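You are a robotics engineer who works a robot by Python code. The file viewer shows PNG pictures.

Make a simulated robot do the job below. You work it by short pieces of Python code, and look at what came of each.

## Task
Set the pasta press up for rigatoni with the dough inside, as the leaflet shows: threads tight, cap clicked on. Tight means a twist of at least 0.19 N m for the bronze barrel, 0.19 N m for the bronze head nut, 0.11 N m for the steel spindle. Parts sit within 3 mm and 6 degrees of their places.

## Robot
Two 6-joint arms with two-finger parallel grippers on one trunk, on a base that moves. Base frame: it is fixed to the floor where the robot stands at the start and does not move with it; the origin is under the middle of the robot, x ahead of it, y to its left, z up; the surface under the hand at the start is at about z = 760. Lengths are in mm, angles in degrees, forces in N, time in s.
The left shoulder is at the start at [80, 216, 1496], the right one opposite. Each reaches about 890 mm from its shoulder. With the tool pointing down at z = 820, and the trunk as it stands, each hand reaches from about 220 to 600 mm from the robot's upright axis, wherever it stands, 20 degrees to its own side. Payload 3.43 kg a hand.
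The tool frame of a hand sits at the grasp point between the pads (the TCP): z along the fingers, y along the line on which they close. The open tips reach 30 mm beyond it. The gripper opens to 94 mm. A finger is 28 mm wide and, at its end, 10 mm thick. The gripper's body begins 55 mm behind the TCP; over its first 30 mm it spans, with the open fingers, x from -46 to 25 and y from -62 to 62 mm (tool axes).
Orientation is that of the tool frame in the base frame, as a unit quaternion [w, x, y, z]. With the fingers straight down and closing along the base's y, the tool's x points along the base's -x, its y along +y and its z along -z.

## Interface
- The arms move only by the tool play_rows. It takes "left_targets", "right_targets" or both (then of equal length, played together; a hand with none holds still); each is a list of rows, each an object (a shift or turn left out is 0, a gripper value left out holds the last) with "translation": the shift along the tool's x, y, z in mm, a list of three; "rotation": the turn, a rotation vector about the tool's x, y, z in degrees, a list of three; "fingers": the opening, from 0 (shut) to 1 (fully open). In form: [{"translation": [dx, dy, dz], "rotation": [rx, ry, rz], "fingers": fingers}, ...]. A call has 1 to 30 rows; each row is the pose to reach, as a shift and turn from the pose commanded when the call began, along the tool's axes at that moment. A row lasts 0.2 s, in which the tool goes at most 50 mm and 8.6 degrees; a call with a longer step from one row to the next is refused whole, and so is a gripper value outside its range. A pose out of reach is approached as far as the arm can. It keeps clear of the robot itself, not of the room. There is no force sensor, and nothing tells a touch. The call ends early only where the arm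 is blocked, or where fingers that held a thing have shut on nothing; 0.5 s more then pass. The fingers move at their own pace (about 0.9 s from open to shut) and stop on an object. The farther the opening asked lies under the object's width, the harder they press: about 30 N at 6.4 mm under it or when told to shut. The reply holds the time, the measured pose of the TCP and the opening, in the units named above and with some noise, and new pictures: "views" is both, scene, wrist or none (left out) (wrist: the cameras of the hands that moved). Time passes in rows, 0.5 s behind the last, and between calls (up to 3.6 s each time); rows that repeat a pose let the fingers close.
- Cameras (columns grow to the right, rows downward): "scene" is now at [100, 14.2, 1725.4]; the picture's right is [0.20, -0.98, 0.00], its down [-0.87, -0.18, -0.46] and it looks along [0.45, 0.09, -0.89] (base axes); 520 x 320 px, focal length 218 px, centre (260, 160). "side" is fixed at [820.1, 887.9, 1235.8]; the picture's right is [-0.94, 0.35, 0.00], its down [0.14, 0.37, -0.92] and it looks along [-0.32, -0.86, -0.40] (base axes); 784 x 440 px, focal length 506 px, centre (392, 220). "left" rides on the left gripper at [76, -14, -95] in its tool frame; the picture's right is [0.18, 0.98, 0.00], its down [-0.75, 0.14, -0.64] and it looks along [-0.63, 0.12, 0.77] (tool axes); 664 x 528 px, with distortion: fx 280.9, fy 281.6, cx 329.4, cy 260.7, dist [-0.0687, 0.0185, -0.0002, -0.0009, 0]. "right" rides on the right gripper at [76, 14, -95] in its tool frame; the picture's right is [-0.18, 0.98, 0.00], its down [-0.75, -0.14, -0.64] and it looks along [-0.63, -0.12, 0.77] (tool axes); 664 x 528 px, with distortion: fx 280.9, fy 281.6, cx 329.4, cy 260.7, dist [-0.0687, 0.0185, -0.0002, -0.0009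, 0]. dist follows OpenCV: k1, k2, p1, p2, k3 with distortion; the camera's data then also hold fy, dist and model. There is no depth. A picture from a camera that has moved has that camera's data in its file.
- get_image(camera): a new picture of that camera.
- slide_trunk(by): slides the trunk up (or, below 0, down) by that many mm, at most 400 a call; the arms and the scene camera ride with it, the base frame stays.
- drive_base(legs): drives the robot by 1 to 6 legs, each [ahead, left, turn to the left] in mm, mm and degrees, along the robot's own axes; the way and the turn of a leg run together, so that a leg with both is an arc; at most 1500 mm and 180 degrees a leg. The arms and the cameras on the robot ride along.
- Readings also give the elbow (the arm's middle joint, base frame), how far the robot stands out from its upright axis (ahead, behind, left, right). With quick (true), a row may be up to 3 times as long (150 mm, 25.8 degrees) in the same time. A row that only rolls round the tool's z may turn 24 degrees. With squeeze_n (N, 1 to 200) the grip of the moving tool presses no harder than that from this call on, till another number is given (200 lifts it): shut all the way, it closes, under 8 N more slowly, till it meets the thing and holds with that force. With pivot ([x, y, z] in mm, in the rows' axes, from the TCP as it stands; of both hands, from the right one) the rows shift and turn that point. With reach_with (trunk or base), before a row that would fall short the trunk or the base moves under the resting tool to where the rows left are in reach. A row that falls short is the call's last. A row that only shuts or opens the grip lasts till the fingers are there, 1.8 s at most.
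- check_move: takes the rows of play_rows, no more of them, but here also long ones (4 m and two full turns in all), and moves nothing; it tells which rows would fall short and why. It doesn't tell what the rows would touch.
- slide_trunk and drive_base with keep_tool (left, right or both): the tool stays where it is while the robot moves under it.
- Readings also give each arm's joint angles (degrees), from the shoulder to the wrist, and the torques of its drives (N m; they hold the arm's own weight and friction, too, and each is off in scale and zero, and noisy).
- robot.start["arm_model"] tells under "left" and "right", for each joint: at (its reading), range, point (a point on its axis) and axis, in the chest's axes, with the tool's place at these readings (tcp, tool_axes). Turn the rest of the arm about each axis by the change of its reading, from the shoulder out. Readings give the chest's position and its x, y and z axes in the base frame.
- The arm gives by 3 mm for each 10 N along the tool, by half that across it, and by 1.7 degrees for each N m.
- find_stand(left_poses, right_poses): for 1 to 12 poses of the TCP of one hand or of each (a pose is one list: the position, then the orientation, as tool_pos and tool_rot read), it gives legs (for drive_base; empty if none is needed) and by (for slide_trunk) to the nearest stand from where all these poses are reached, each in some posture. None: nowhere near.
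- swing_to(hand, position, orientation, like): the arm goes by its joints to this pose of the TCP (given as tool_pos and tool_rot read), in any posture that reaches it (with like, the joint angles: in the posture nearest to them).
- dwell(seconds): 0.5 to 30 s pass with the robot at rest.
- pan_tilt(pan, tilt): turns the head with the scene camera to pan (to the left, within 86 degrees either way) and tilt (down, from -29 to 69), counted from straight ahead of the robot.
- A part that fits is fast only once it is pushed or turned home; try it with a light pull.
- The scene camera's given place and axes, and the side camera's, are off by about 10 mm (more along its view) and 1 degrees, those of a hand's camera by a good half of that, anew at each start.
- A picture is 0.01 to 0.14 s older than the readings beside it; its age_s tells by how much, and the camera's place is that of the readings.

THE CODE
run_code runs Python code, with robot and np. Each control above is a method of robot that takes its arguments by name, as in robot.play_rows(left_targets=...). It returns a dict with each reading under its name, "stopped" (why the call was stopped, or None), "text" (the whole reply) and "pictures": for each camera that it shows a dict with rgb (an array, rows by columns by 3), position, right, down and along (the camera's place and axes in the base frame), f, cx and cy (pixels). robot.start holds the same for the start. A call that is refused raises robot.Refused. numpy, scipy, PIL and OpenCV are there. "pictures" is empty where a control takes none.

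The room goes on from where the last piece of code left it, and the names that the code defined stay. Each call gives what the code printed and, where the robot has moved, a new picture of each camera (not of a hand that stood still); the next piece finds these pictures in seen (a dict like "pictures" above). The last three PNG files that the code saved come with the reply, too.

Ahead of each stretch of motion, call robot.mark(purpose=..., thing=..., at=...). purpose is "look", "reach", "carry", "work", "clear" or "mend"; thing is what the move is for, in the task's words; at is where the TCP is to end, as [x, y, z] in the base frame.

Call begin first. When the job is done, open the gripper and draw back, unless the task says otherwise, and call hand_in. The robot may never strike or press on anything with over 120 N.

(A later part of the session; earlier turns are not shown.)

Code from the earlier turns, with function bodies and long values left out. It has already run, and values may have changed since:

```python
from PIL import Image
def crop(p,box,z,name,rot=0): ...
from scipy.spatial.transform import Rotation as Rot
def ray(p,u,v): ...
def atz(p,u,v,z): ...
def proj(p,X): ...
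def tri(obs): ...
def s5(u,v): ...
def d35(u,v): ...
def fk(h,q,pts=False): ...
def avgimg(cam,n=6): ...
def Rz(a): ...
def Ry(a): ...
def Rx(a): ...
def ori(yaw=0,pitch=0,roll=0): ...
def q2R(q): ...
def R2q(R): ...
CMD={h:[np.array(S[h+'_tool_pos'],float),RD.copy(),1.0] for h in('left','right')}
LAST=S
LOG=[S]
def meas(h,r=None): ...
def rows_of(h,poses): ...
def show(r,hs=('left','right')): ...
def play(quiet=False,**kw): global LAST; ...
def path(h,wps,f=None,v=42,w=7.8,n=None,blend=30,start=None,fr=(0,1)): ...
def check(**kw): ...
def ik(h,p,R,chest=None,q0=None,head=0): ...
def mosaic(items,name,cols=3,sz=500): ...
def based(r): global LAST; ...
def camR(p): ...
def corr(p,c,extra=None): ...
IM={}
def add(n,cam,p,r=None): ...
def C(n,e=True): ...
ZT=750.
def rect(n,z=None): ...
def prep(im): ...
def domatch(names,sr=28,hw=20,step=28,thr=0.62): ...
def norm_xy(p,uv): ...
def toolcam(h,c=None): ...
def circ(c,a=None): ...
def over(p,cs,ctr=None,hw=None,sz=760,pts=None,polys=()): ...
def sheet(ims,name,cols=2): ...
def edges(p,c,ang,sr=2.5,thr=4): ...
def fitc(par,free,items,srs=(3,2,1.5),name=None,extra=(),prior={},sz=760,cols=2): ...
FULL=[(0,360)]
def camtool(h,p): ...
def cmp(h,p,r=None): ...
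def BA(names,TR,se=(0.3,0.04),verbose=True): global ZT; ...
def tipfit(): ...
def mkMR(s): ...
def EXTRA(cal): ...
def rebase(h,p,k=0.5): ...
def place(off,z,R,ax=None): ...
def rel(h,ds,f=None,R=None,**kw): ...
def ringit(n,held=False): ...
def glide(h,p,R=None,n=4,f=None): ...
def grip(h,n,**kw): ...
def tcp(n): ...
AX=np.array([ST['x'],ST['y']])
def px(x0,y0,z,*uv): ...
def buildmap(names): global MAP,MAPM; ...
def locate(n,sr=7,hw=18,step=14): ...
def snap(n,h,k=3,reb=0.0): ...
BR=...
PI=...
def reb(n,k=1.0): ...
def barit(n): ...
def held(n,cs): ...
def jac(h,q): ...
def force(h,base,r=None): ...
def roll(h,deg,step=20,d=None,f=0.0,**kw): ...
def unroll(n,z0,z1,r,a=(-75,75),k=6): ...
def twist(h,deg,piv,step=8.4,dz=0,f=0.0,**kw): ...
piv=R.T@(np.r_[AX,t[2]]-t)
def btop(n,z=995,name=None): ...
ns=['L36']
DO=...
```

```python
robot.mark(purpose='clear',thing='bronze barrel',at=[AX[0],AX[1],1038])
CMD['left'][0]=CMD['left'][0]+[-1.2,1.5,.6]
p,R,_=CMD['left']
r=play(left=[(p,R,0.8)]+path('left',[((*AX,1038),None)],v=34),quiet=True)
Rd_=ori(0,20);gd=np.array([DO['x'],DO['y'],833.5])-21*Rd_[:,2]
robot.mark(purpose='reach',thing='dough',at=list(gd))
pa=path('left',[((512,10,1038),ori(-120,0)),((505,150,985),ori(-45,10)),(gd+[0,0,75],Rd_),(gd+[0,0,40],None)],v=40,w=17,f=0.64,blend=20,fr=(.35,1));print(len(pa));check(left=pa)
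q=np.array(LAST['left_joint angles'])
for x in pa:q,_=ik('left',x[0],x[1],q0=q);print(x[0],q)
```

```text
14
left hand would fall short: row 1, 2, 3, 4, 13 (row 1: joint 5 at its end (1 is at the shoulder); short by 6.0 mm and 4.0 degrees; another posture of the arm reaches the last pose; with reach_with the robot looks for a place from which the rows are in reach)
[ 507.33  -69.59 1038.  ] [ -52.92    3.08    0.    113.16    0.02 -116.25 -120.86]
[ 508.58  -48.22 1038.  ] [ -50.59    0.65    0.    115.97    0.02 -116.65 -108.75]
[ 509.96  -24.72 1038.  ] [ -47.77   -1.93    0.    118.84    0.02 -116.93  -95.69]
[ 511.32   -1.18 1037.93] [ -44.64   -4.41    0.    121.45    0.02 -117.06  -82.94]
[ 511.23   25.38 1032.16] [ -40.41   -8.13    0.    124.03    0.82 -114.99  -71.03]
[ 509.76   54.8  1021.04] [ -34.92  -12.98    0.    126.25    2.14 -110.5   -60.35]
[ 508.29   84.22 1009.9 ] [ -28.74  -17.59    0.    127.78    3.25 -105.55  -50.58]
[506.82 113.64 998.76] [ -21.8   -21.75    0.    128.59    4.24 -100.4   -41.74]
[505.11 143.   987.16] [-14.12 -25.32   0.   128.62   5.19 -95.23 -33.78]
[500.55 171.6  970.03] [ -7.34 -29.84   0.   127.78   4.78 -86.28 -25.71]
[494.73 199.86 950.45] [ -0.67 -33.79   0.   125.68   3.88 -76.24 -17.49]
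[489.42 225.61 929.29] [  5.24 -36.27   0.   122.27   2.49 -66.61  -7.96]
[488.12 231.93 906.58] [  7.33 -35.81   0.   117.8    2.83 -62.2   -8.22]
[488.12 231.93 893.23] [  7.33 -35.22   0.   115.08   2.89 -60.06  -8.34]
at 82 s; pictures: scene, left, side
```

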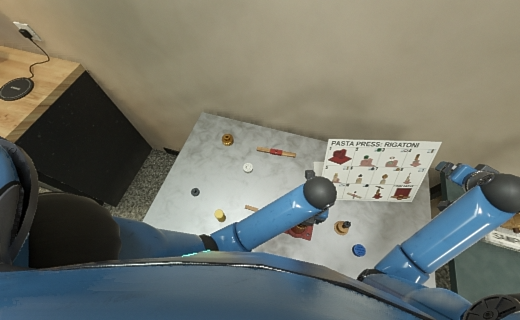

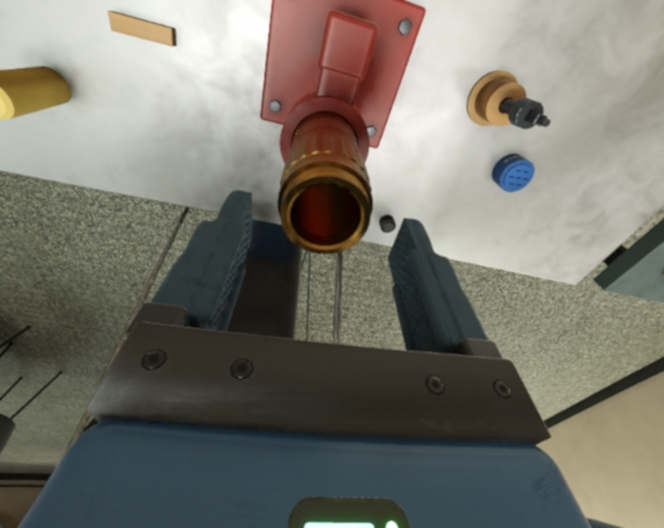

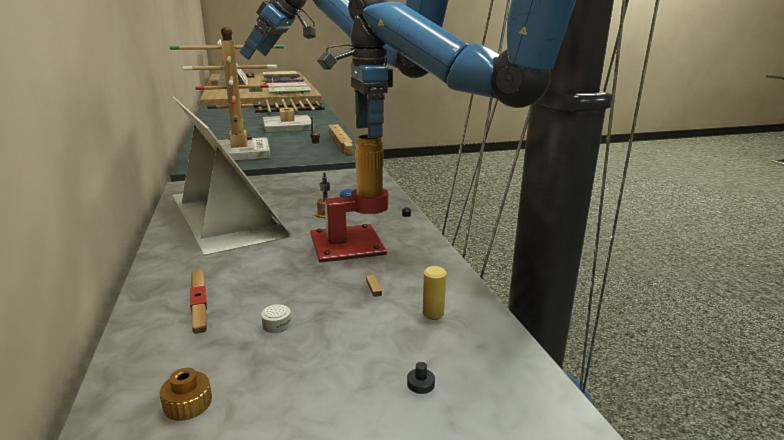

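```python
show(LAST,['left']);snap('L38','left');add('S8','side',avgimg('side',4))
BT=fitc(dict(BR,x=AX[0],y=AX[1],z=995),['x','y','z'],[('L38','x,y,z,Rt',[(120,240)]),('L38','x,y,z-2,ri',FULL),('S8','x,y,z-2,ri',[(-60,60)])],name='a.png')
check(left=pa[-2:-1]);check(left=[(gd,Rd_,None)])
for yw in(-30,-54,-70):
    Rd_=ori(yw,20);gd=np.array([DO['x'],DO['y'],833.5])-21*Rd_[:,2]
    pa=path('left',[((520,10,1030),ori(-54,8,-70)),((512,160,985),ori(yw,16,-15)),(gd+[0,0,75],Rd_),(gd+[0,0,40],None)],v=40,w=17,f=0.64,blend=20,fr=(.35,1));print(yw,len(pa),ik('left',gd,Rd_,q0=[0,-10,0,95,0,-70,0]));check(left=pa+[(gd,Rd_,None)])
```

```text
t 82.1 stopped: None chest [212.0, 0.1, 1495.4]
left [ 507.2  -80.  1035.8] err [ 0.5   0.27 -2.2 ] rot err [-0.69 -0.34 -0.38] w 75.2 
  q [-53.8, 4.0, 0.0, 111.6, 0.2, -114.9, -127.5] tq [0.56, 10.61, 0.04, 4.69, -0.03, 0.07, -0.05]
L38 located 236 e [ 0.92 -0.25 -0.18 -0.04 -0.04 -0.11] res 0.1
true tcp [ 507.59  -79.98 1036.58] -cmd [ 0.89  0.3  -1.42] [-0.65 -0.29 -0.32]
{'x': 507.73, 'y': -80.43, 'z': 996.78} [(39, 0.22), (113, 0.3), (38, 0.16)]
left hand would fall short: row 1 (row 1: joint 5 at its end (1 is at the shoulder); short by 328.0 mm and 173.0 degrees; another posture of the arm reaches the last pose; with reach_with the robot looks for a place from which the rows are in reach)
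left hand would fall short: row 1 (row 1: joint 6 at its end (1 is at the shoulder); short by 282.0 mm and 138.0 degrees; another posture of the arm reaches the last pose; with reach_with the robot looks for a place from which the rows are in reach)
-30 13 (array([ 21.88, -30.15,   0.  , 105.18,  17.5 , -63.49, -58.16]), 0.0)
left hand would fall short: row 11, 12, 13, 14 (row 11: the arm would meet the robot's body; short by 7.0 mm and 1.0 degrees; no clear posture reaches the last pose from here; it does with the base 71.0 mm ahead and 71.0 to the left; it does with the tool turned by [-3.0, 14.0, -4.0] degrees about the base axes; with reach_with the robot looks for a place from which the rows are in reach)
-54 13 (array([ 26.47, -25.82,   0.  , 102.83,  20.48, -74.58, -85.55]), 0.0)
left hand would fall short: row 11, 12, 13, 14 (row 11: the arm would meet the robot's body; short by 19.0 mm and 3.0 degrees; no clear posture reaches the last pose from here; it does with the base 71.0 mm ahead and 71.0 to the left; it does with the tool turned by [-8.0, 11.0, -5.0] degrees about the base axes; with reach_with the robot looks for a place from which the rows are in reach)
-70 13 (array([  26.64,  -22.62,    0.  ,  100.85,   20.11,  -81.22, -100.26]), 0.0)
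left hand would fall short: row 11, 12, 13, 14 (row 11: the arm would meet the robot's body; short by 13.0 mm and 2.0 degrees; no clear posture reaches the last pose from here; it does with the base 71.0 mm ahead and 71.0 to the left; it does with the tool turned by [-5.0, 13.0, -5.0] degrees about the base axes; with reach_with the robot looks for a place from which the rows are in reach)
at 82 s; pictures: scene, side, a.png
```

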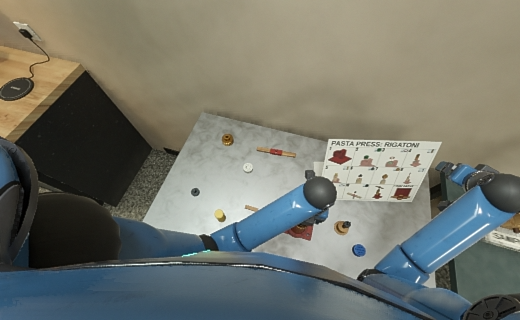

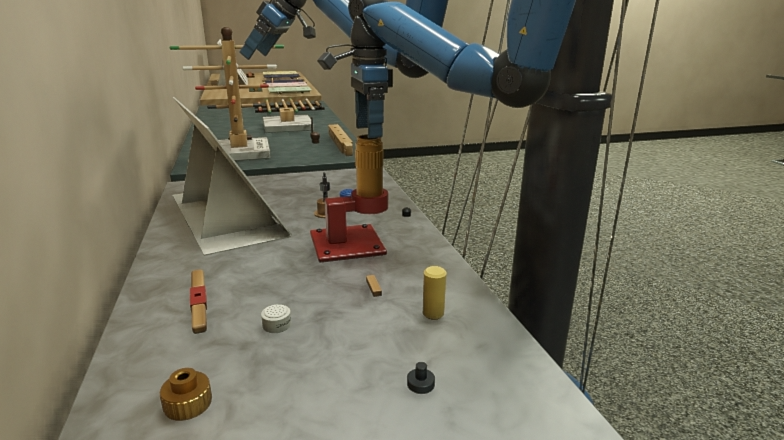

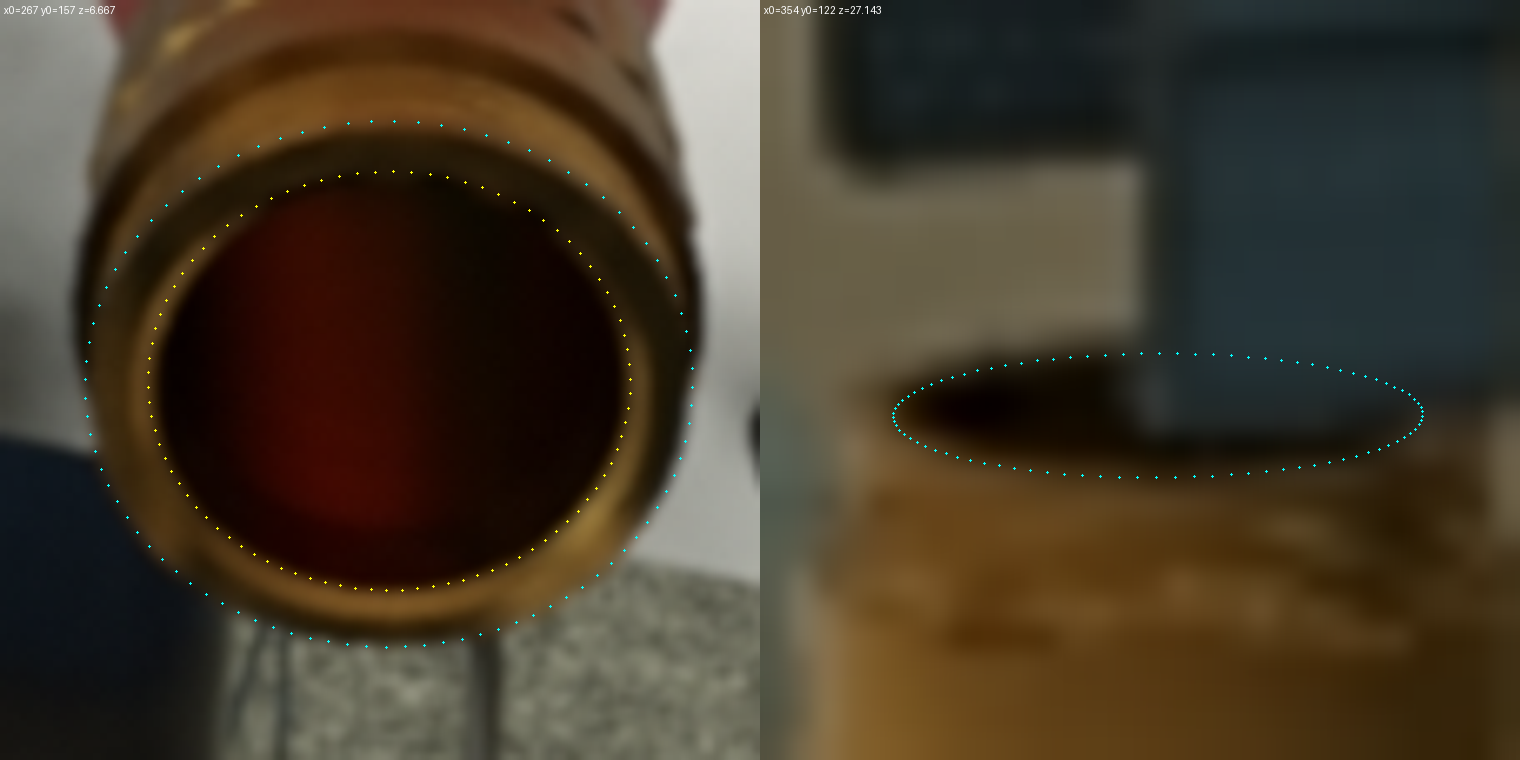

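```python
yw=28;Rd_=ori(yw,20);gd=np.array([DO['x'],DO['y'],833.5])-21*Rd_[:,2]
pa=path('left',[((520,5,1030),ori(-54,8,-60)),((512,160,985),ori(-5,16,-15)),(gd+[0,0,75],Rd_),(gd+[0,0,38],None)],v=40,w=17,f=0.64,blend=20,fr=(.35,1));print(len(pa))
ck=robot.check_move(left_targets=rows_of('left',pa+[(gd,Rd_,None)]))['text'];print(ck)
assert 'every row' in ck
robot.mark(purpose='reach',thing='dough',at=list(gd))
r=play(left=pa,quick=True);snap('L39','left')
d=fitc(DO,['x','y'],[('L39','x,y,z,R',[(-110,110)])],name='a.png',extra=['x,y,z+3,R-3','x,y,762.5,R'])
```

```text
15
left hand would fall short: row 12, 13, 14, 15, 16 (row 12: joint 6 at its end (1 is at the shoulder); short by 17.0 mm and 171.0 degrees; another posture of the arm reaches the last pose; with reach_with the robot looks for a place from which the rows are in reach)
Traceback (most recent call last):
  File "code51", line 5, in <module>
    assert 'every row' in ck
           ^^^^^^^^^^^^^^^^^
AssertionError
at 82 s; pictures: scene, side
```

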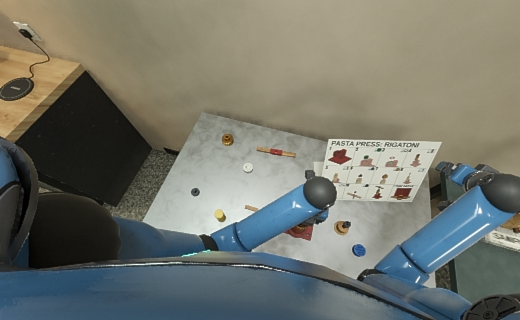

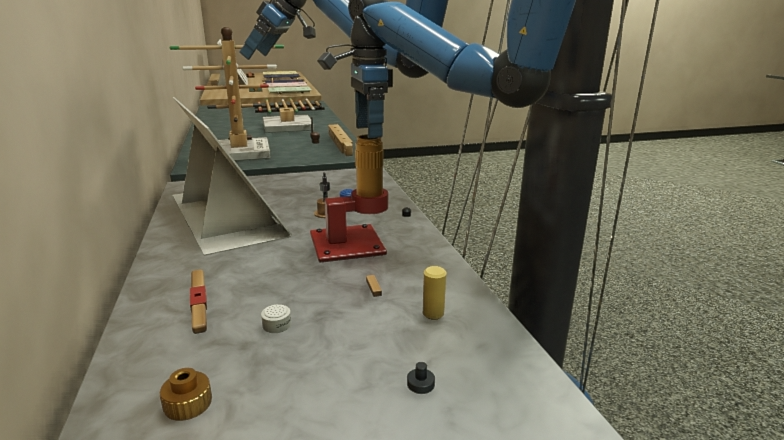

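```python
def rows_of(h,poses):
    p0,R0_,_=CMD[h];out=[];prev=np.zeros(3)
    for p,R,f in poses:
        v=Rot.from_matrix(R0_.T@R).as_rotvec(degrees=True);n=np.linalg.norm(v)
        if n>1e-6:
            v2=v*(1-360/n)
            if np.linalg.norm(v2-prev)<np.linalg.norm(v-prev):v=v2
        prev=v;d={'translation':[float(x) for x in R0_.T@(np.array(p)-p0)],'rotation':[float(x) for x in v]}
        if f is not None:d['fingers']=float(np.clip(f,0,1))
        out.append(d)
    return out
def must(**kw):
    ck=robot.check_move(**{h+'_targets':rows_of(h,p) for h,p in kw.items()})['text'];print(ck);assert 'every row' in ck
must(left=pa+[(gd,Rd_,None)])
robot.mark(purpose='reach',thing='dough',at=list(gd))
r=play(left=pa,quick=True);snap('L39','left')
d=fitc(DO,['x','y'],[('L39','x,y,z,R',[(-110,110)])],name='a.png',extra=['x,y,z+3,R-3','x,y,762.5,R'])
```

```text
every row is in reach
t 85.5 stopped: None chest [212.2, 0.1, 1495.4]
left [489.3 229.7 889.4] err [ 0.34  1.15 -1.83] rot err [-0.14  0.26 -0.27] w 60.3 
  q [-8.0, -33.2, 0.0, 113.6, -12.6, -64.6, 39.4] tq [0.28, -0.83, -0.07, 5.34, -0.34, 0.29, -0.05]
L39 located 387 e [-0.83 -1.38 -1.26  0.09  0.07 -0.01] res 0.1
true tcp [488.09 227.34 890.75] -cmd [-0.87 -1.21 -0.48] [-0.09  0.28 -0.15]
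{'x': 495.46, 'y': 231.74} [(69, 0.13)]
at 85 s; pictures: scene, left, side, a.png
```

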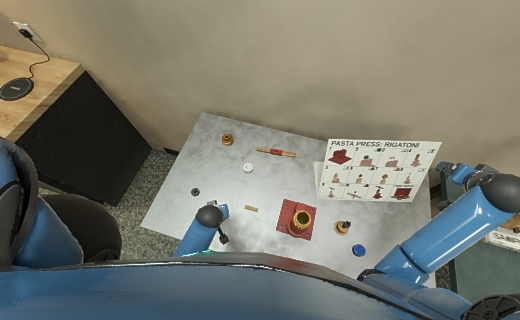

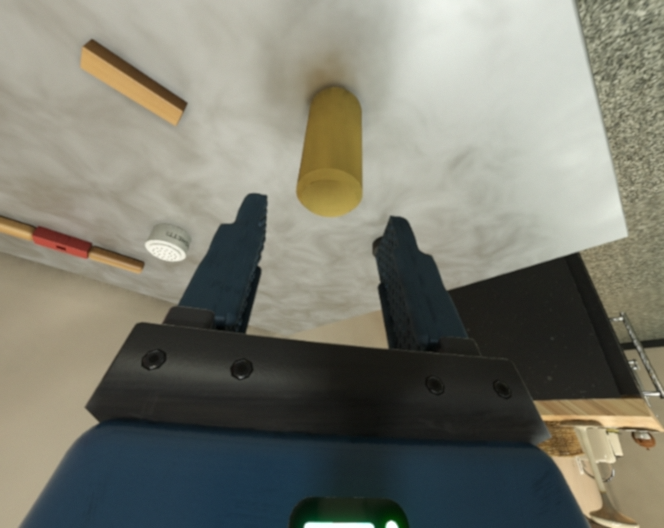

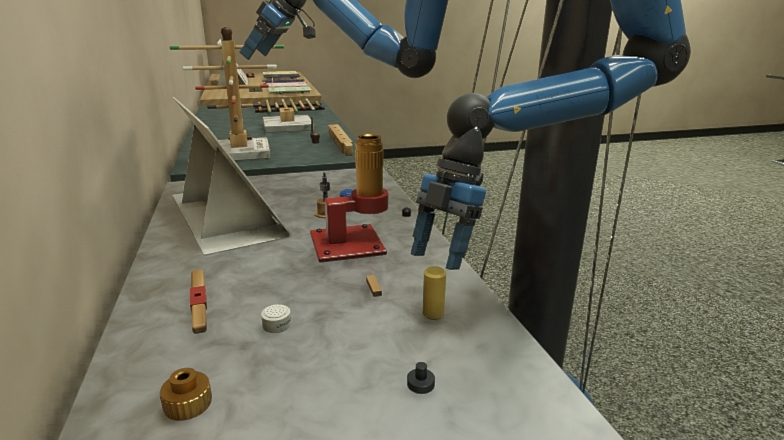

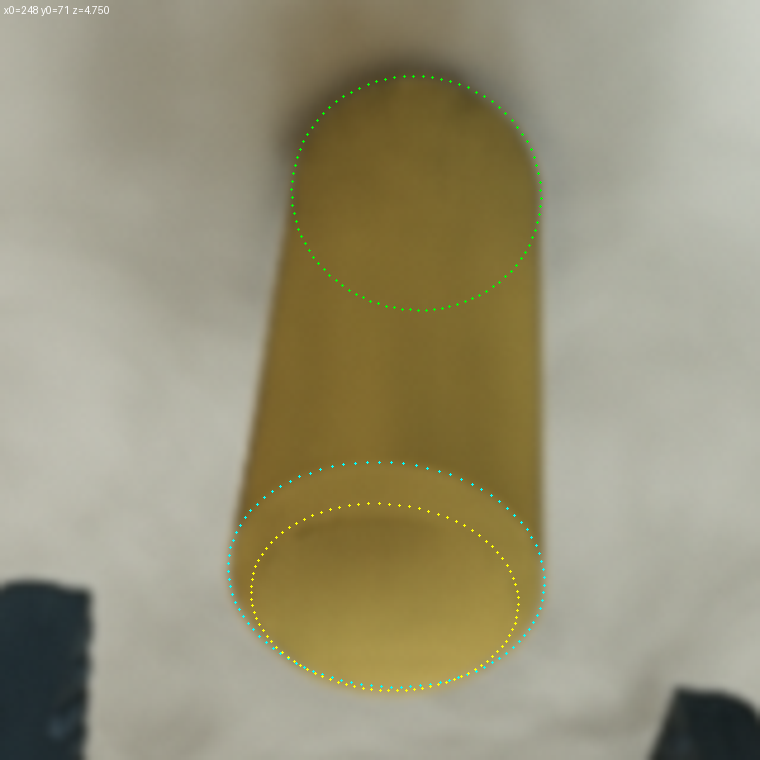

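```python
reb('L39',.6);add('S9','side',avgimg('side',5))
r=play(left=glide('left',gd,Rd_,4,0.52));snap('L40','left')
def doit(n):return [(n,'x,y,z,R',[(-60,60)]),(n,'x,y,z+3,R-3',[(140,220)]),(n,'x,y,z-77.4,R',[(-80,80)])]
d=fitc(DO,['x','y'],doit('L40'));t,R=tcp('L40');offG=R.T@(np.array([d['x'],d['y'],ZT])-t);print(offG)
assert abs(offG[1])<2 and (IM['L40']['p']['rgb'][200,330].astype(int)@[1,0,-1])>30
r=grip('left',10);assert 33<r['left_gripper_width']<39;add('L41','left',avgimg('left',2));offG[1]=0
p=CMD['left'][0];Rs=ori(-54,20);ZB=995.5;e=place(offG,ZB+12,Rs)
robot.mark(purpose='carry',thing='dough',at=list(place(offG,ZB-56,Rs)))
pa=path('left',[(p+[5,0,60],ori(24,20)),((525,120,1050),ori(-15,20)),((512,-15,1112),ori(-45,20)),(e+[0,0,6],Rs)],v=42,blend=25)+[(e,Rs,None)];print(len(pa));must(left=pa)
r=play(left=pa);snap('L42','left');add('S10','side',avgimg('side',4));t,R=tcp('L42');b=t+R@offG;print('foot',b)
d=fitc(dict(DO,x=b[0],y=b[1],z=b[2]+80.7),['x','y'],doit('L42')[2:]+doit('S10')[2:],name='a.png',extra=['x,y,z,R',f'{AX[0]},{AX[1]},{ZB},24.8',f'{AX[0]},{AX[1]},{ZB-2},19.9'])
```

```text
t 86.6 stopped: None chest [212.1, -0.1, 1495.4]
left [492.3 230.2 852.1] err [ 3.34  1.65 -1.13] rot err [ 0.05 -0.18 -0.02] w 48.9 
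  q [-7.8, -31.1, 0.0, 105.4, -13.4, -58.4, 40.9] tq [0.85, -0.37, 0.34, 5.06, -0.24, 0.29, -0.1]
L40 located 276 e [-0.86 -1.18 -0.53  0.09  0.02  0.13] res 0.11
true tcp [489.65 227.95 853.27] -cmd [ 0.69 -0.61  0.04] [-0.01 -0.06 -0.07]
{'x': 495.71, 'y': 231.82} [(39, 0.23), (26, 1.02), (53, 0.15)]
[25.52  0.65 90.86]
t 88.8 stopped: None chest [211.8, -0.1, 1495.4]
left [491.9 230.  852.2] err [ 2.94  1.45 -1.03] rot err [ 0.05 -0.18 -0.02] w 36.4 
  q [-7.9, -31.2, 0.0, 105.4, -13.5, -58.4, 41.1] tq [0.11, -0.84, 0.0, 4.09, -0.07, 0.45, 0.05]
15
every row is in reach
t 92.2 stopped: None chest [210.6, 0.6, 1494.6]
left [ 503.7  -73.9 1099.7] err [ 1.16  0.64 -1.91] rot err [-0.07 -0.14 -0.11] w 36.4 
  q [-53.7, -3.9, 0.0, 130.6, 0.1, -106.5, -0.5] tq [0.8, 7.35, -0.17, 5.34, 0.09, 0.67, -0.01]
L42 located 675 e [ 0.53  1.66 -1.52  0.02 -0.06 -0.  ] res 0.06
true tcp [ 502.34  -72.   1099.6 ] -cmd [-0.19  2.53 -2.  ] [-0.05 -0.26 -0.05]
foot [ 506.93  -77.83 1005.52]
{'x': 507.32, 'y': -77.68} [(53, 0.12), (52, 0.63)]
at 92 s; pictures: scene, left, side, a.png
```

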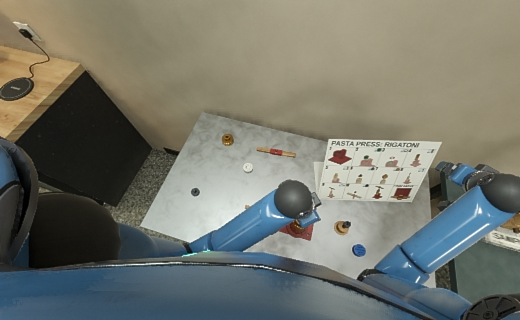

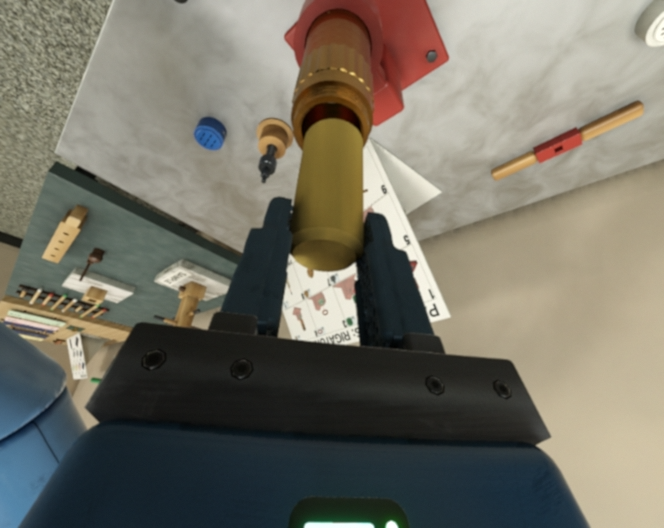

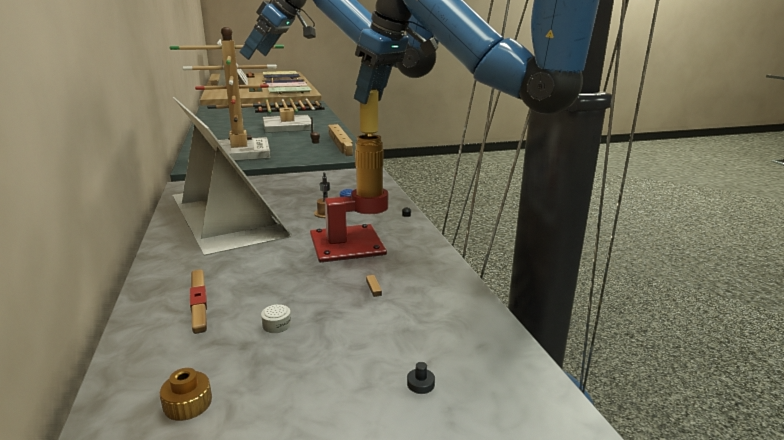

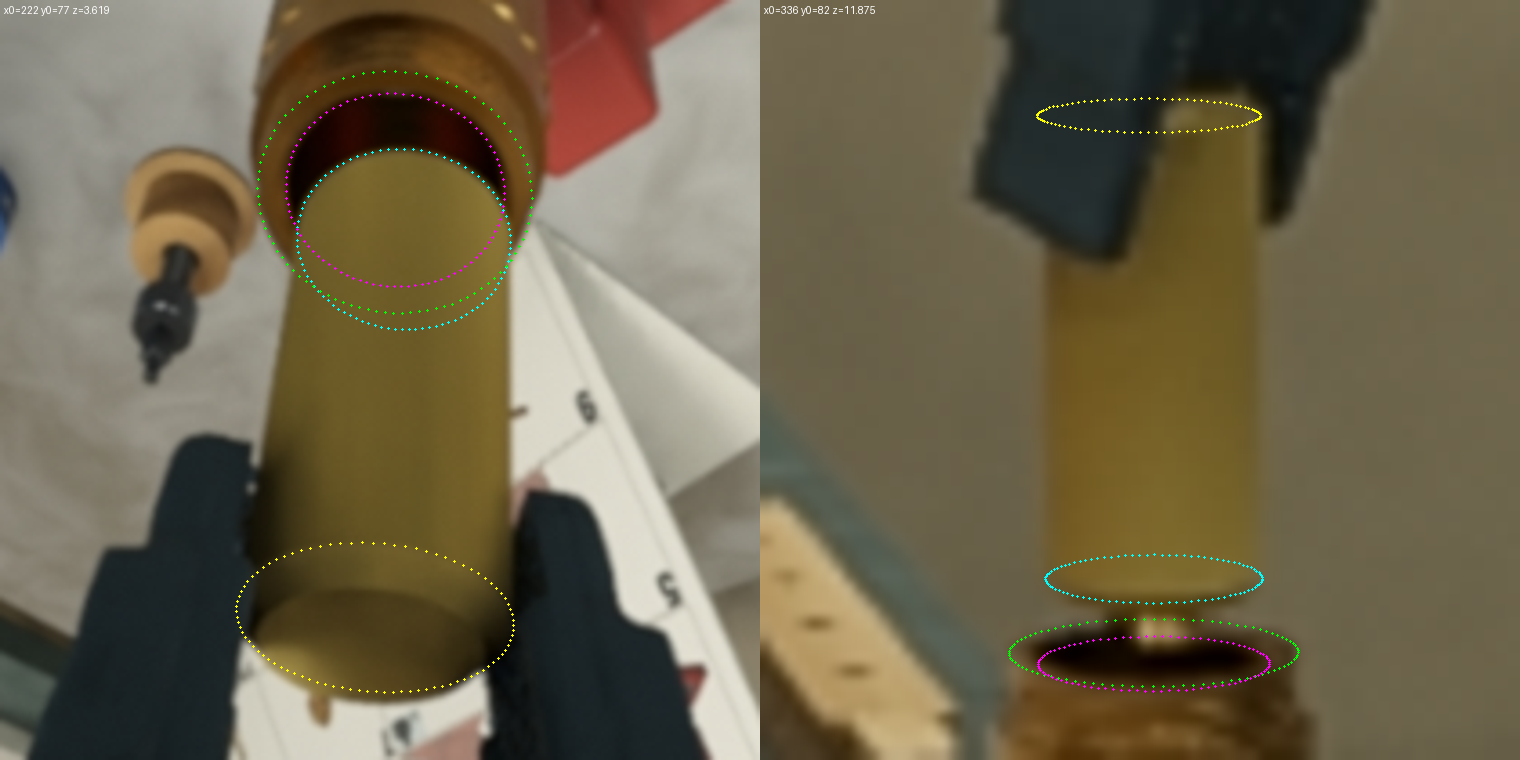

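```python
AXB=np.array([507.0,-80.4]);reb('L42',.8);TG=np.array(r['left_joint torques'])
r=play(left=[(place(offG,1002,Rs,AXB),Rs,None),(place(offG,996,Rs,AXB),Rs,None),(place(offG,990,Rs,AXB),Rs,None),(place(offG,985,Rs,AXB),Rs,None)]);snap('L43','left',2);t,R=tcp('L43');b=t+R@offG;F=force('left',TG);print('foot',b,F)
assert F[2]<5 and b[2]<988
reb('L43',.7)
r=play(left=glide('left',place(offG,939,Rs,AXB),Rs,5));snap('L44','left',2);t,R=tcp('L44');b=t+R@offG;F=force('left',TG);print('foot',b,F)
```

```text
t 93.4 stopped: None chest [210.9, 0.2, 1494.6]
left [ 503.7  -74.2 1077.7] err [ 0.87  0.46 -1.41] rot err [-0.14 -0.23  0.  ] w 36.4 
  q [-53.8, -5.4, 0.0, 128.0, 0.0, -102.4, -0.4] tq [0.81, 7.24, 0.19, 5.68, 0.01, 0.64, -0.12]
L43 located 659 e [-0.75  2.17 -0.97  0.01 -0.1   0.02] res 0.06
true tcp [ 502.88  -73.91 1079.21] -cmd [0.05 0.75 0.1 ] [-0.11 -0.24 -0.03]
foot [507.45 -79.83 985.13] [-0.16 -0.83 -0.91  0.12]
t 94.7 stopped: None chest [210.7, 0.4, 1494.6]
left [ 503.2  -74.7 1032.5] err [ 0.37 -0.04 -0.61] rot err [-0.08  0.39 -0.03] w 36.4 
  q [-53.6, -8.0, 0.0, 121.7, 0.6, -93.8, -0.4] tq [0.26, 7.01, 0.09, 5.61, -0.04, 0.62, -0.03]
L44 located 659 e [-0.3   0.59 -0.4  -0.06 -0.1  -0.05] res 0.06
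true tcp [ 502.81  -74.49 1032.85] -cmd [-0.02  0.18 -0.26] [-0.1   0.33 -0.02]
foot [506.43 -80.4  938.73] [ 0.23 -0.63 -0.71  0.04]
at 95 s; pictures: scene, left, side
```

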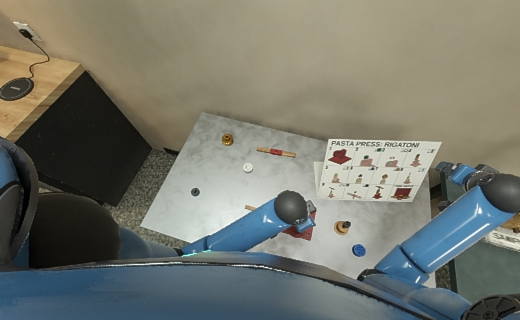

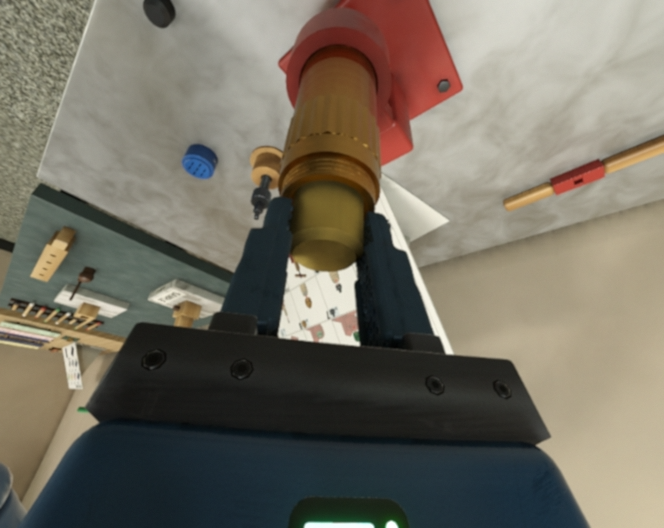

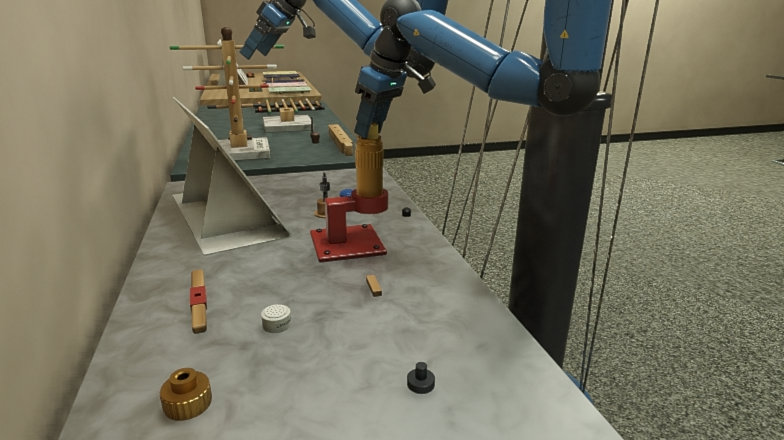

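```python
robot.mark(purpose='clear',thing='dough',at=[503,-75,1050])
p,R,_=CMD['left']
r=play(left=[(p,R,0.48),(p+[0,0,6],R,0.48),(p+[0,0,18],ori(-54,16),0.48)],quiet=True);snap('L45','left',2)
Rp=ori(25,10);gp=np.array([PI['x'],PI['y'],786.])-24*Rp[:,2]
robot.mark(purpose='reach',thing='piston',at=list(gp))
pa=path('left',[((525,20,1040),ori(-38,14)),(gp+[0,-12,75],Rp),(gp+[0,0,32],None)],v=42,f=0.4,blend=20);print(len(pa));must(left=pa+[(gp,Rp,None)])
r=play(left=pa);snap('L46','left')
def piit(n):return [(n,'x,y,z,Rt',[(-90,90)]),(n,'x,y,z-20,R',[(-150,150)]),(n,'x,y,z-32.1,R',[(-80,80)])]
d=fitc(PI,['x','y'],piit('L46'),name='a.png')
sheet([over('L45',[(*AXB,ZB-2,19.9),(*AXB,971,15.5)])],'b.png')
```

```text
L45 located 685 e [-0.06  1.57 -0.76 -0.12 -0.12  0.05] res 0.05
true tcp [ 503.47  -75.04 1051.29] -cmd [ 0.63 -0.38  0.19] [-0.03  0.01 -0.02]
15
every row is in reach
t 99.7 stopped: None chest [211.2, 0.1, 1496.1]
left [579.2 382.5 841.2] err [-0.48 -0.27 -0.44] rot err [-0.06  0.23  0.29] w 39.4 
  q [30.3, -7.3, 0.0, 87.9, 1.0, -70.9, -5.6] tq [0.3, 5.99, 0.41, 5.15, -0.11, 0.2, 0.03]
L46 located 142 e [-0.53 -0.44  1.3  -0.03  0.06  0.04] res 0.14
true tcp [576.76 380.48 843.06] -cmd [-2.92 -2.3   1.43] [-0.11  0.28  0.21]
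{'x': 582.86, 'y': 384.61} [(25, 0.31), (89, 0.58), (50, 0.21)]
at 100 s; pictures: scene, left, side, a.png, b.png
```

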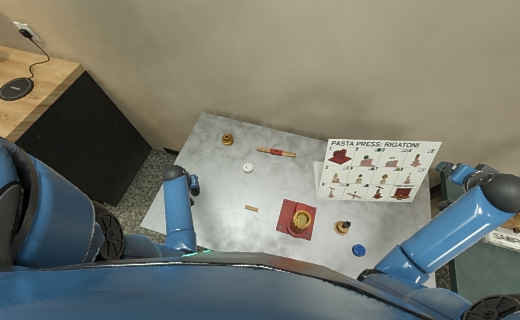

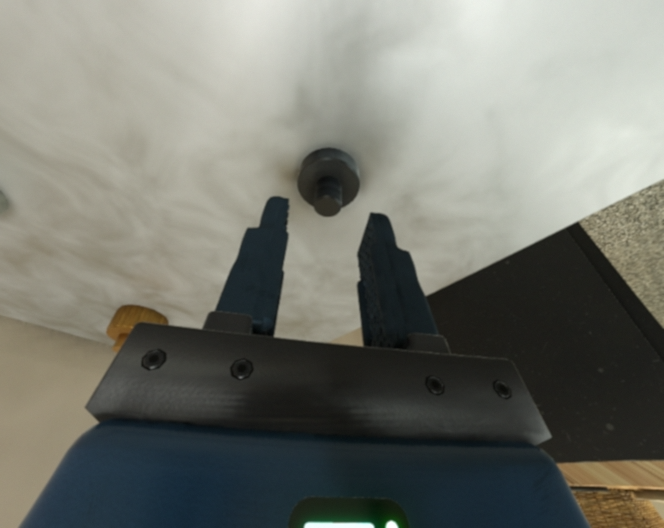

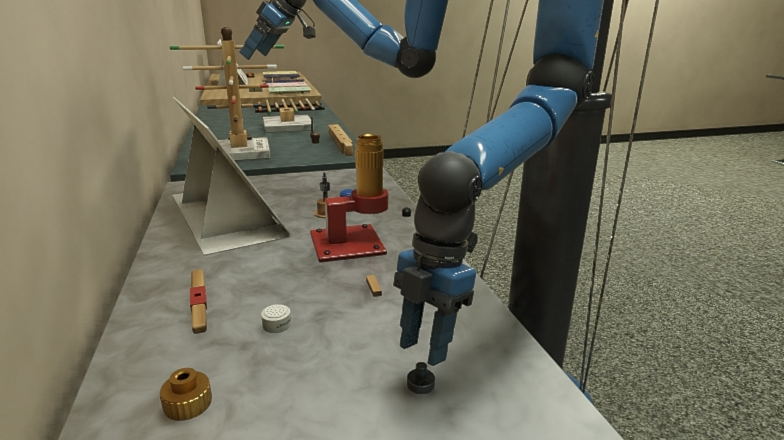

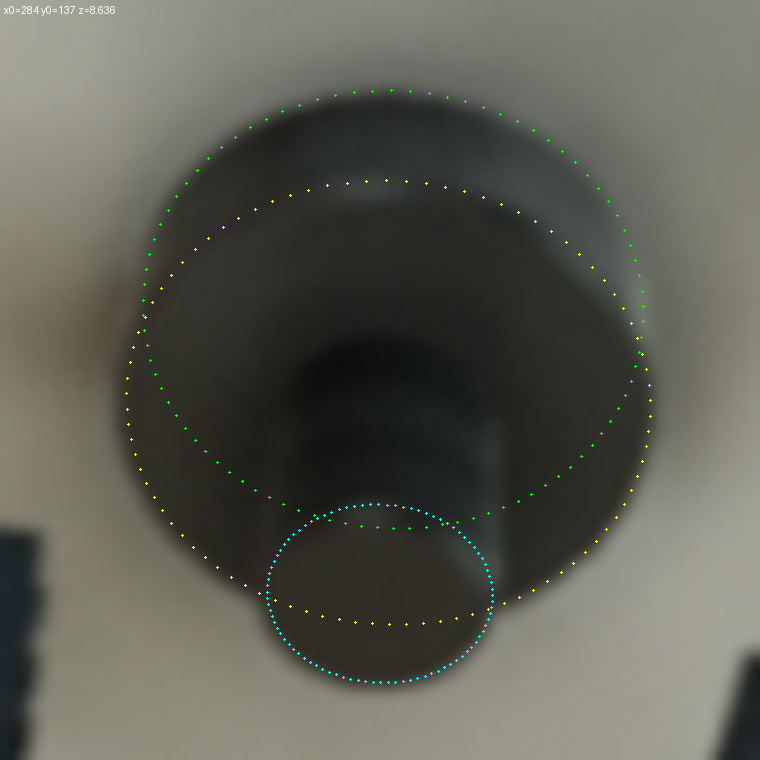

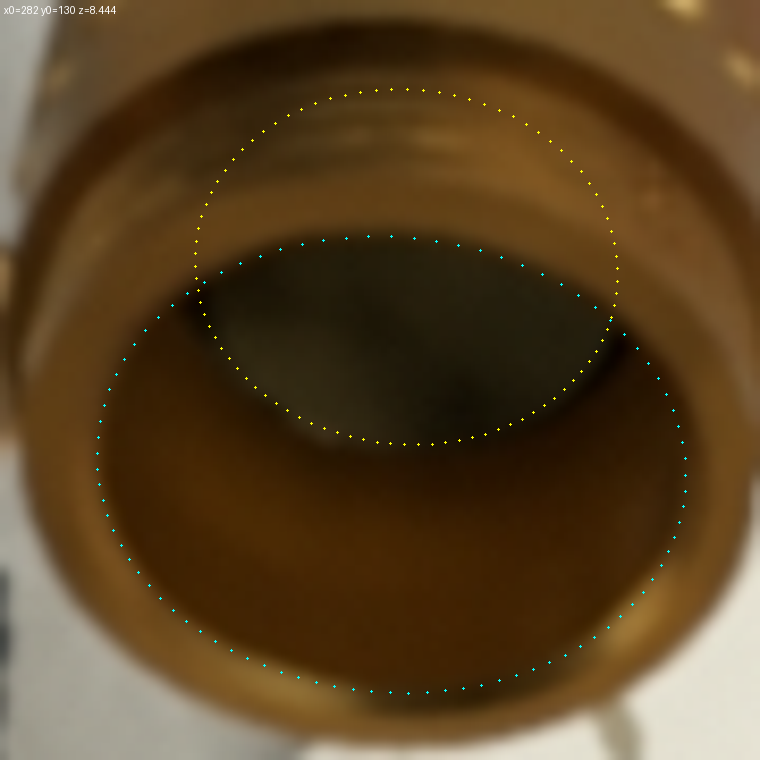

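```python
reb('L46',.7);gp=np.array([d['x'],d['y'],786.])-24*Rp[:,2]
r=play(left=glide('left',gp,Rp,4,0.3));snap('L47','left')
d=fitc(d,['x','y'],[('L47','x,y,z,Rt',[(90,270)]),('L47','x,y,z-32.1,R',[(-60,60)])],name='b.png');t,R=tcp('L47');offP=R.T@(np.array([d['x'],d['y'],ZT])-t);print(offP)
u=proj(C('L47'),[d['x'],d['y'],785])[0].astype(int);assert abs(offP[1])<2 and IM['L47']['p']['rgb'][u[1],u[0]].max()<75
r=grip('left',14);assert 12<r['left_gripper_width']<17;add('L48','left',avgimg('left',2));offP[1]=0
CMD['left'][0]=CMD['left'][0]+[2,1.6,-1]
p=CMD['left'][0];Rs=ori(-54,10);e=place(offP,ZB+11,Rs,AXB)
robot.mark(purpose='carry',thing='piston',at=list(place(offP,979,Rs,AXB)))
pa=path('left',[(p+[0,-3,45],ori(22,10)),((540,130,1025),ori(-24,10)),((514,-20,1064),ori(-47,10)),(e+[0,0,5],Rs)],v=44,blend=25)+[(e,Rs,None)];print(len(pa));must(left=pa)
r=play(left=pa);snap('L49','left');add('S11','side',avgimg('side',4));t,R=tcp('L49');b=t+R@offP;print('foot',b)
d=fitc(dict(PI,x=b[0],y=b[1],z=b[2]+33.1),['x','y'],[('L49','x,y,z,Rt',[(120,240)]),('L49','x,y,z-32.1,R',[(-40,40)]),('S11','x,y,z-32.1,R',[(-80,80)])],name='a.png',extra=[f'{AXB[0]},{AXB[1]},{ZB},24.8',f'{AXB[0]},{AXB[1]},{ZB-2},19.9'])
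```

```text
t 100.7 stopped: None chest [211.1, 0.1, 1496.1]
left [581.5 384.2 809.3] err [ 2.42  1.35 -0.34] rot err [-0.08  0.35  0.15] w 30.4 
  q [30.2, -4.9, 0.0, 79.2, 1.0, -64.7, -5.5] tq [0.57, 6.87, 0.22, 5.05, 0.0, 0.28, -0.03]
L47 located 94 e [-0.53 -1.3   1.45  0.01  0.11  0.03] res 0.14
true tcp [579.79 381.53 809.51] -cmd [ 0.71 -1.32 -0.13] [-0.16  0.41  0.19]
{'x': 583.17, 'y': 384.71} [(60, 0.66), (40, 0.25)]
[ 4.01  1.41 50.37]
t 102.6 stopped: None chest [211.1, 0.2, 1496.1]
left [581.5 384.6 809.3] err [ 2.42  1.75 -0.34] rot err [-0.05  0.23  0.17] w 15.4 
  q [30.3, -4.9, 0.0, 79.2, 1.0, -64.6, -5.6] tq [0.7, 7.38, 0.12, 5.36, 0.09, 0.34, -0.11]
16
every row is in reach
t 106.0 stopped: None chest [211.1, 0.0, 1496.1]
left [ 503.4  -77.2 1056.1] err [-0.78 -0.68 -0.71] rot err [0.34 0.04 0.16] w 15.4 
  q [-54.5, -0.5, 0.0, 120.3, -0.3, -110.0, 0.2] tq [0.97, 8.8, 0.16, 5.59, 0.06, 0.42, -0.13]
L49 located 725 e [-1.02  1.04 -0.41 -0.04 -0.1  -0.04] res 0.05
true tcp [ 501.49  -77.21 1057.1 ] -cmd [-2.69 -0.69  0.29] [ 0.38 -0.09  0.07]
foot [ 504.39  -80.76 1006.77]
{'x': 505.29, 'y': -81.02} [(32, 0.78), (27, 0.63), (48, 0.48)]
at 106 s; pictures: scene, left, side, b.png, a.png
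```

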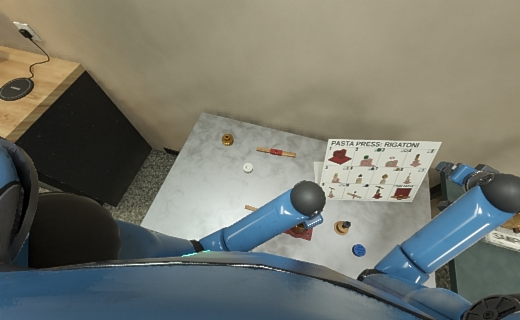

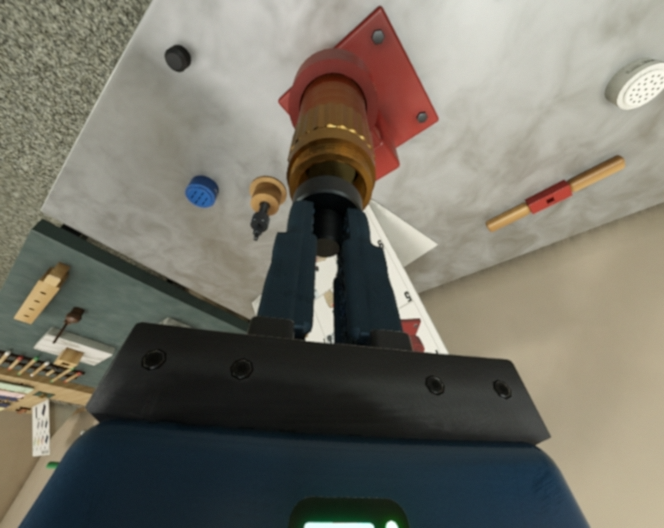

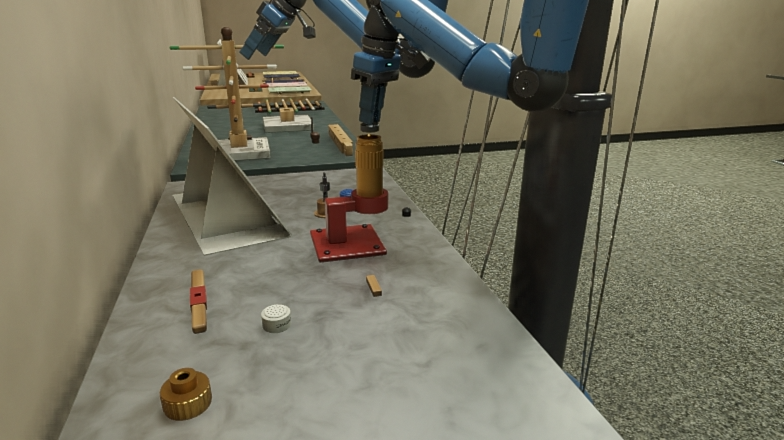

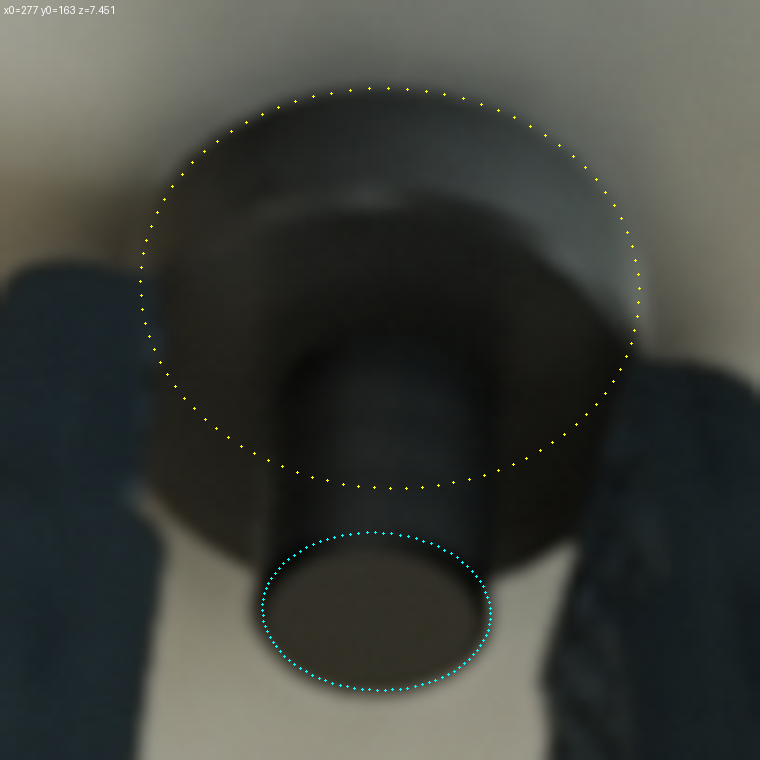

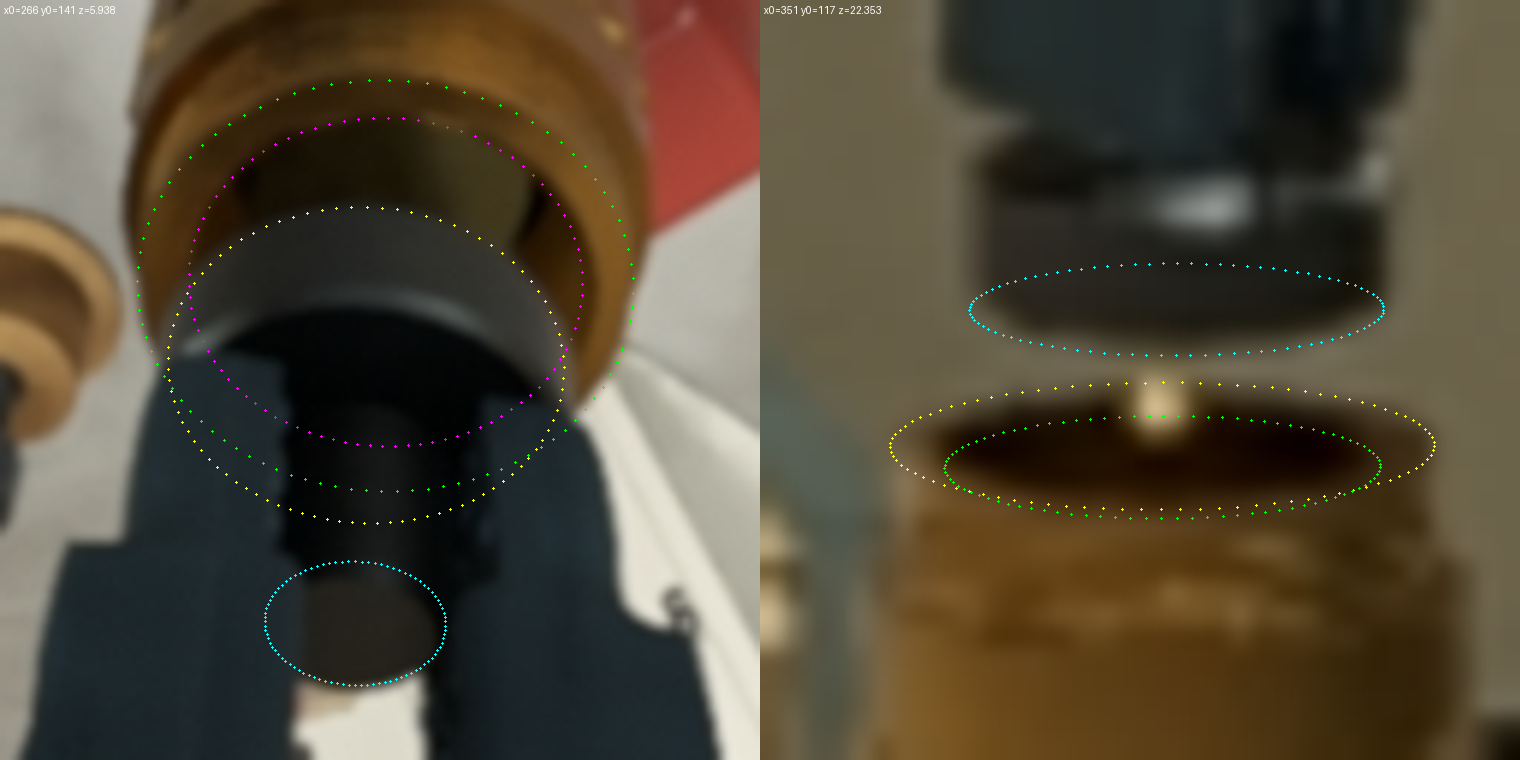

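```python
offP=R.T@(np.array([505.1,-80.9,b[2]])-t);reb('L49',.85);TG=np.array(r['left_joint torques'])
r=play(left=[(place(offP,z,Rs,AXB),Rs,None) for z in(1003,998,993,988)]);snap('L50','left',2);t,R=tcp('L50');b=t+R@offP;F=force('left',TG);print('foot',b,F)
assert F[2]<5 and b[2]<990.5
reb('L50',.7)
r=play(left=glide('left',place(offP,978.5,Rs,AXB),Rs,3));snap('L51','left',2);t,R=tcp('L51');b=t+R@offP;F=force('left',TG);print('foot',b,F)
```

```text
t 107.3 stopped: None chest [211.2, 0.1, 1496.0]
left [ 505.7  -77.6 1037. ] err [ 2.23 -1.23 -1.31] rot err [-0.02 -0.16  0.16] w 15.4 
  q [-53.9, -1.9, 0.0, 118.1, 0.0, -106.0, -0.1] tq [0.63, 9.3, -0.09, 5.17, 0.08, 0.2, -0.07]
L50 located 724 e [-0.95  1.76 -0.99 -0.03 -0.12 -0.09] res 0.06
true tcp [ 503.6   -76.04 1037.93] -cmd [ 0.13  0.34 -0.38] [-0.15 -0.18  0.07]
foot [507.29 -80.19 987.64] [ 0.8  -0.31  0.2  -0.06]
t 108.3 stopped: None chest [210.8, -0.1, 1496.1]
left [ 505.6  -76.1 1028.4] err [ 2.13  0.27 -0.41] rot err [-0.14  0.28 -0.34] w 15.4 
  q [-53.6, -2.1, 0.0, 116.6, 0.4, -104.5, -0.6] tq [0.42, 8.43, 0.23, 5.32, -0.12, 0.44, -0.01]
L51 located 720 e [-0.87  1.09 -0.95 -0.04  0.02  0.  ] res 0.06
true tcp [ 504.26  -76.39 1029.04] -cmd [ 0.79 -0.01  0.23] [-0.15  0.2  -0.27]
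foot [507.59 -80.56 978.73] [-0.14  0.18  0.99 -0.1 ]
at 108 s; pictures: scene, left, side
```

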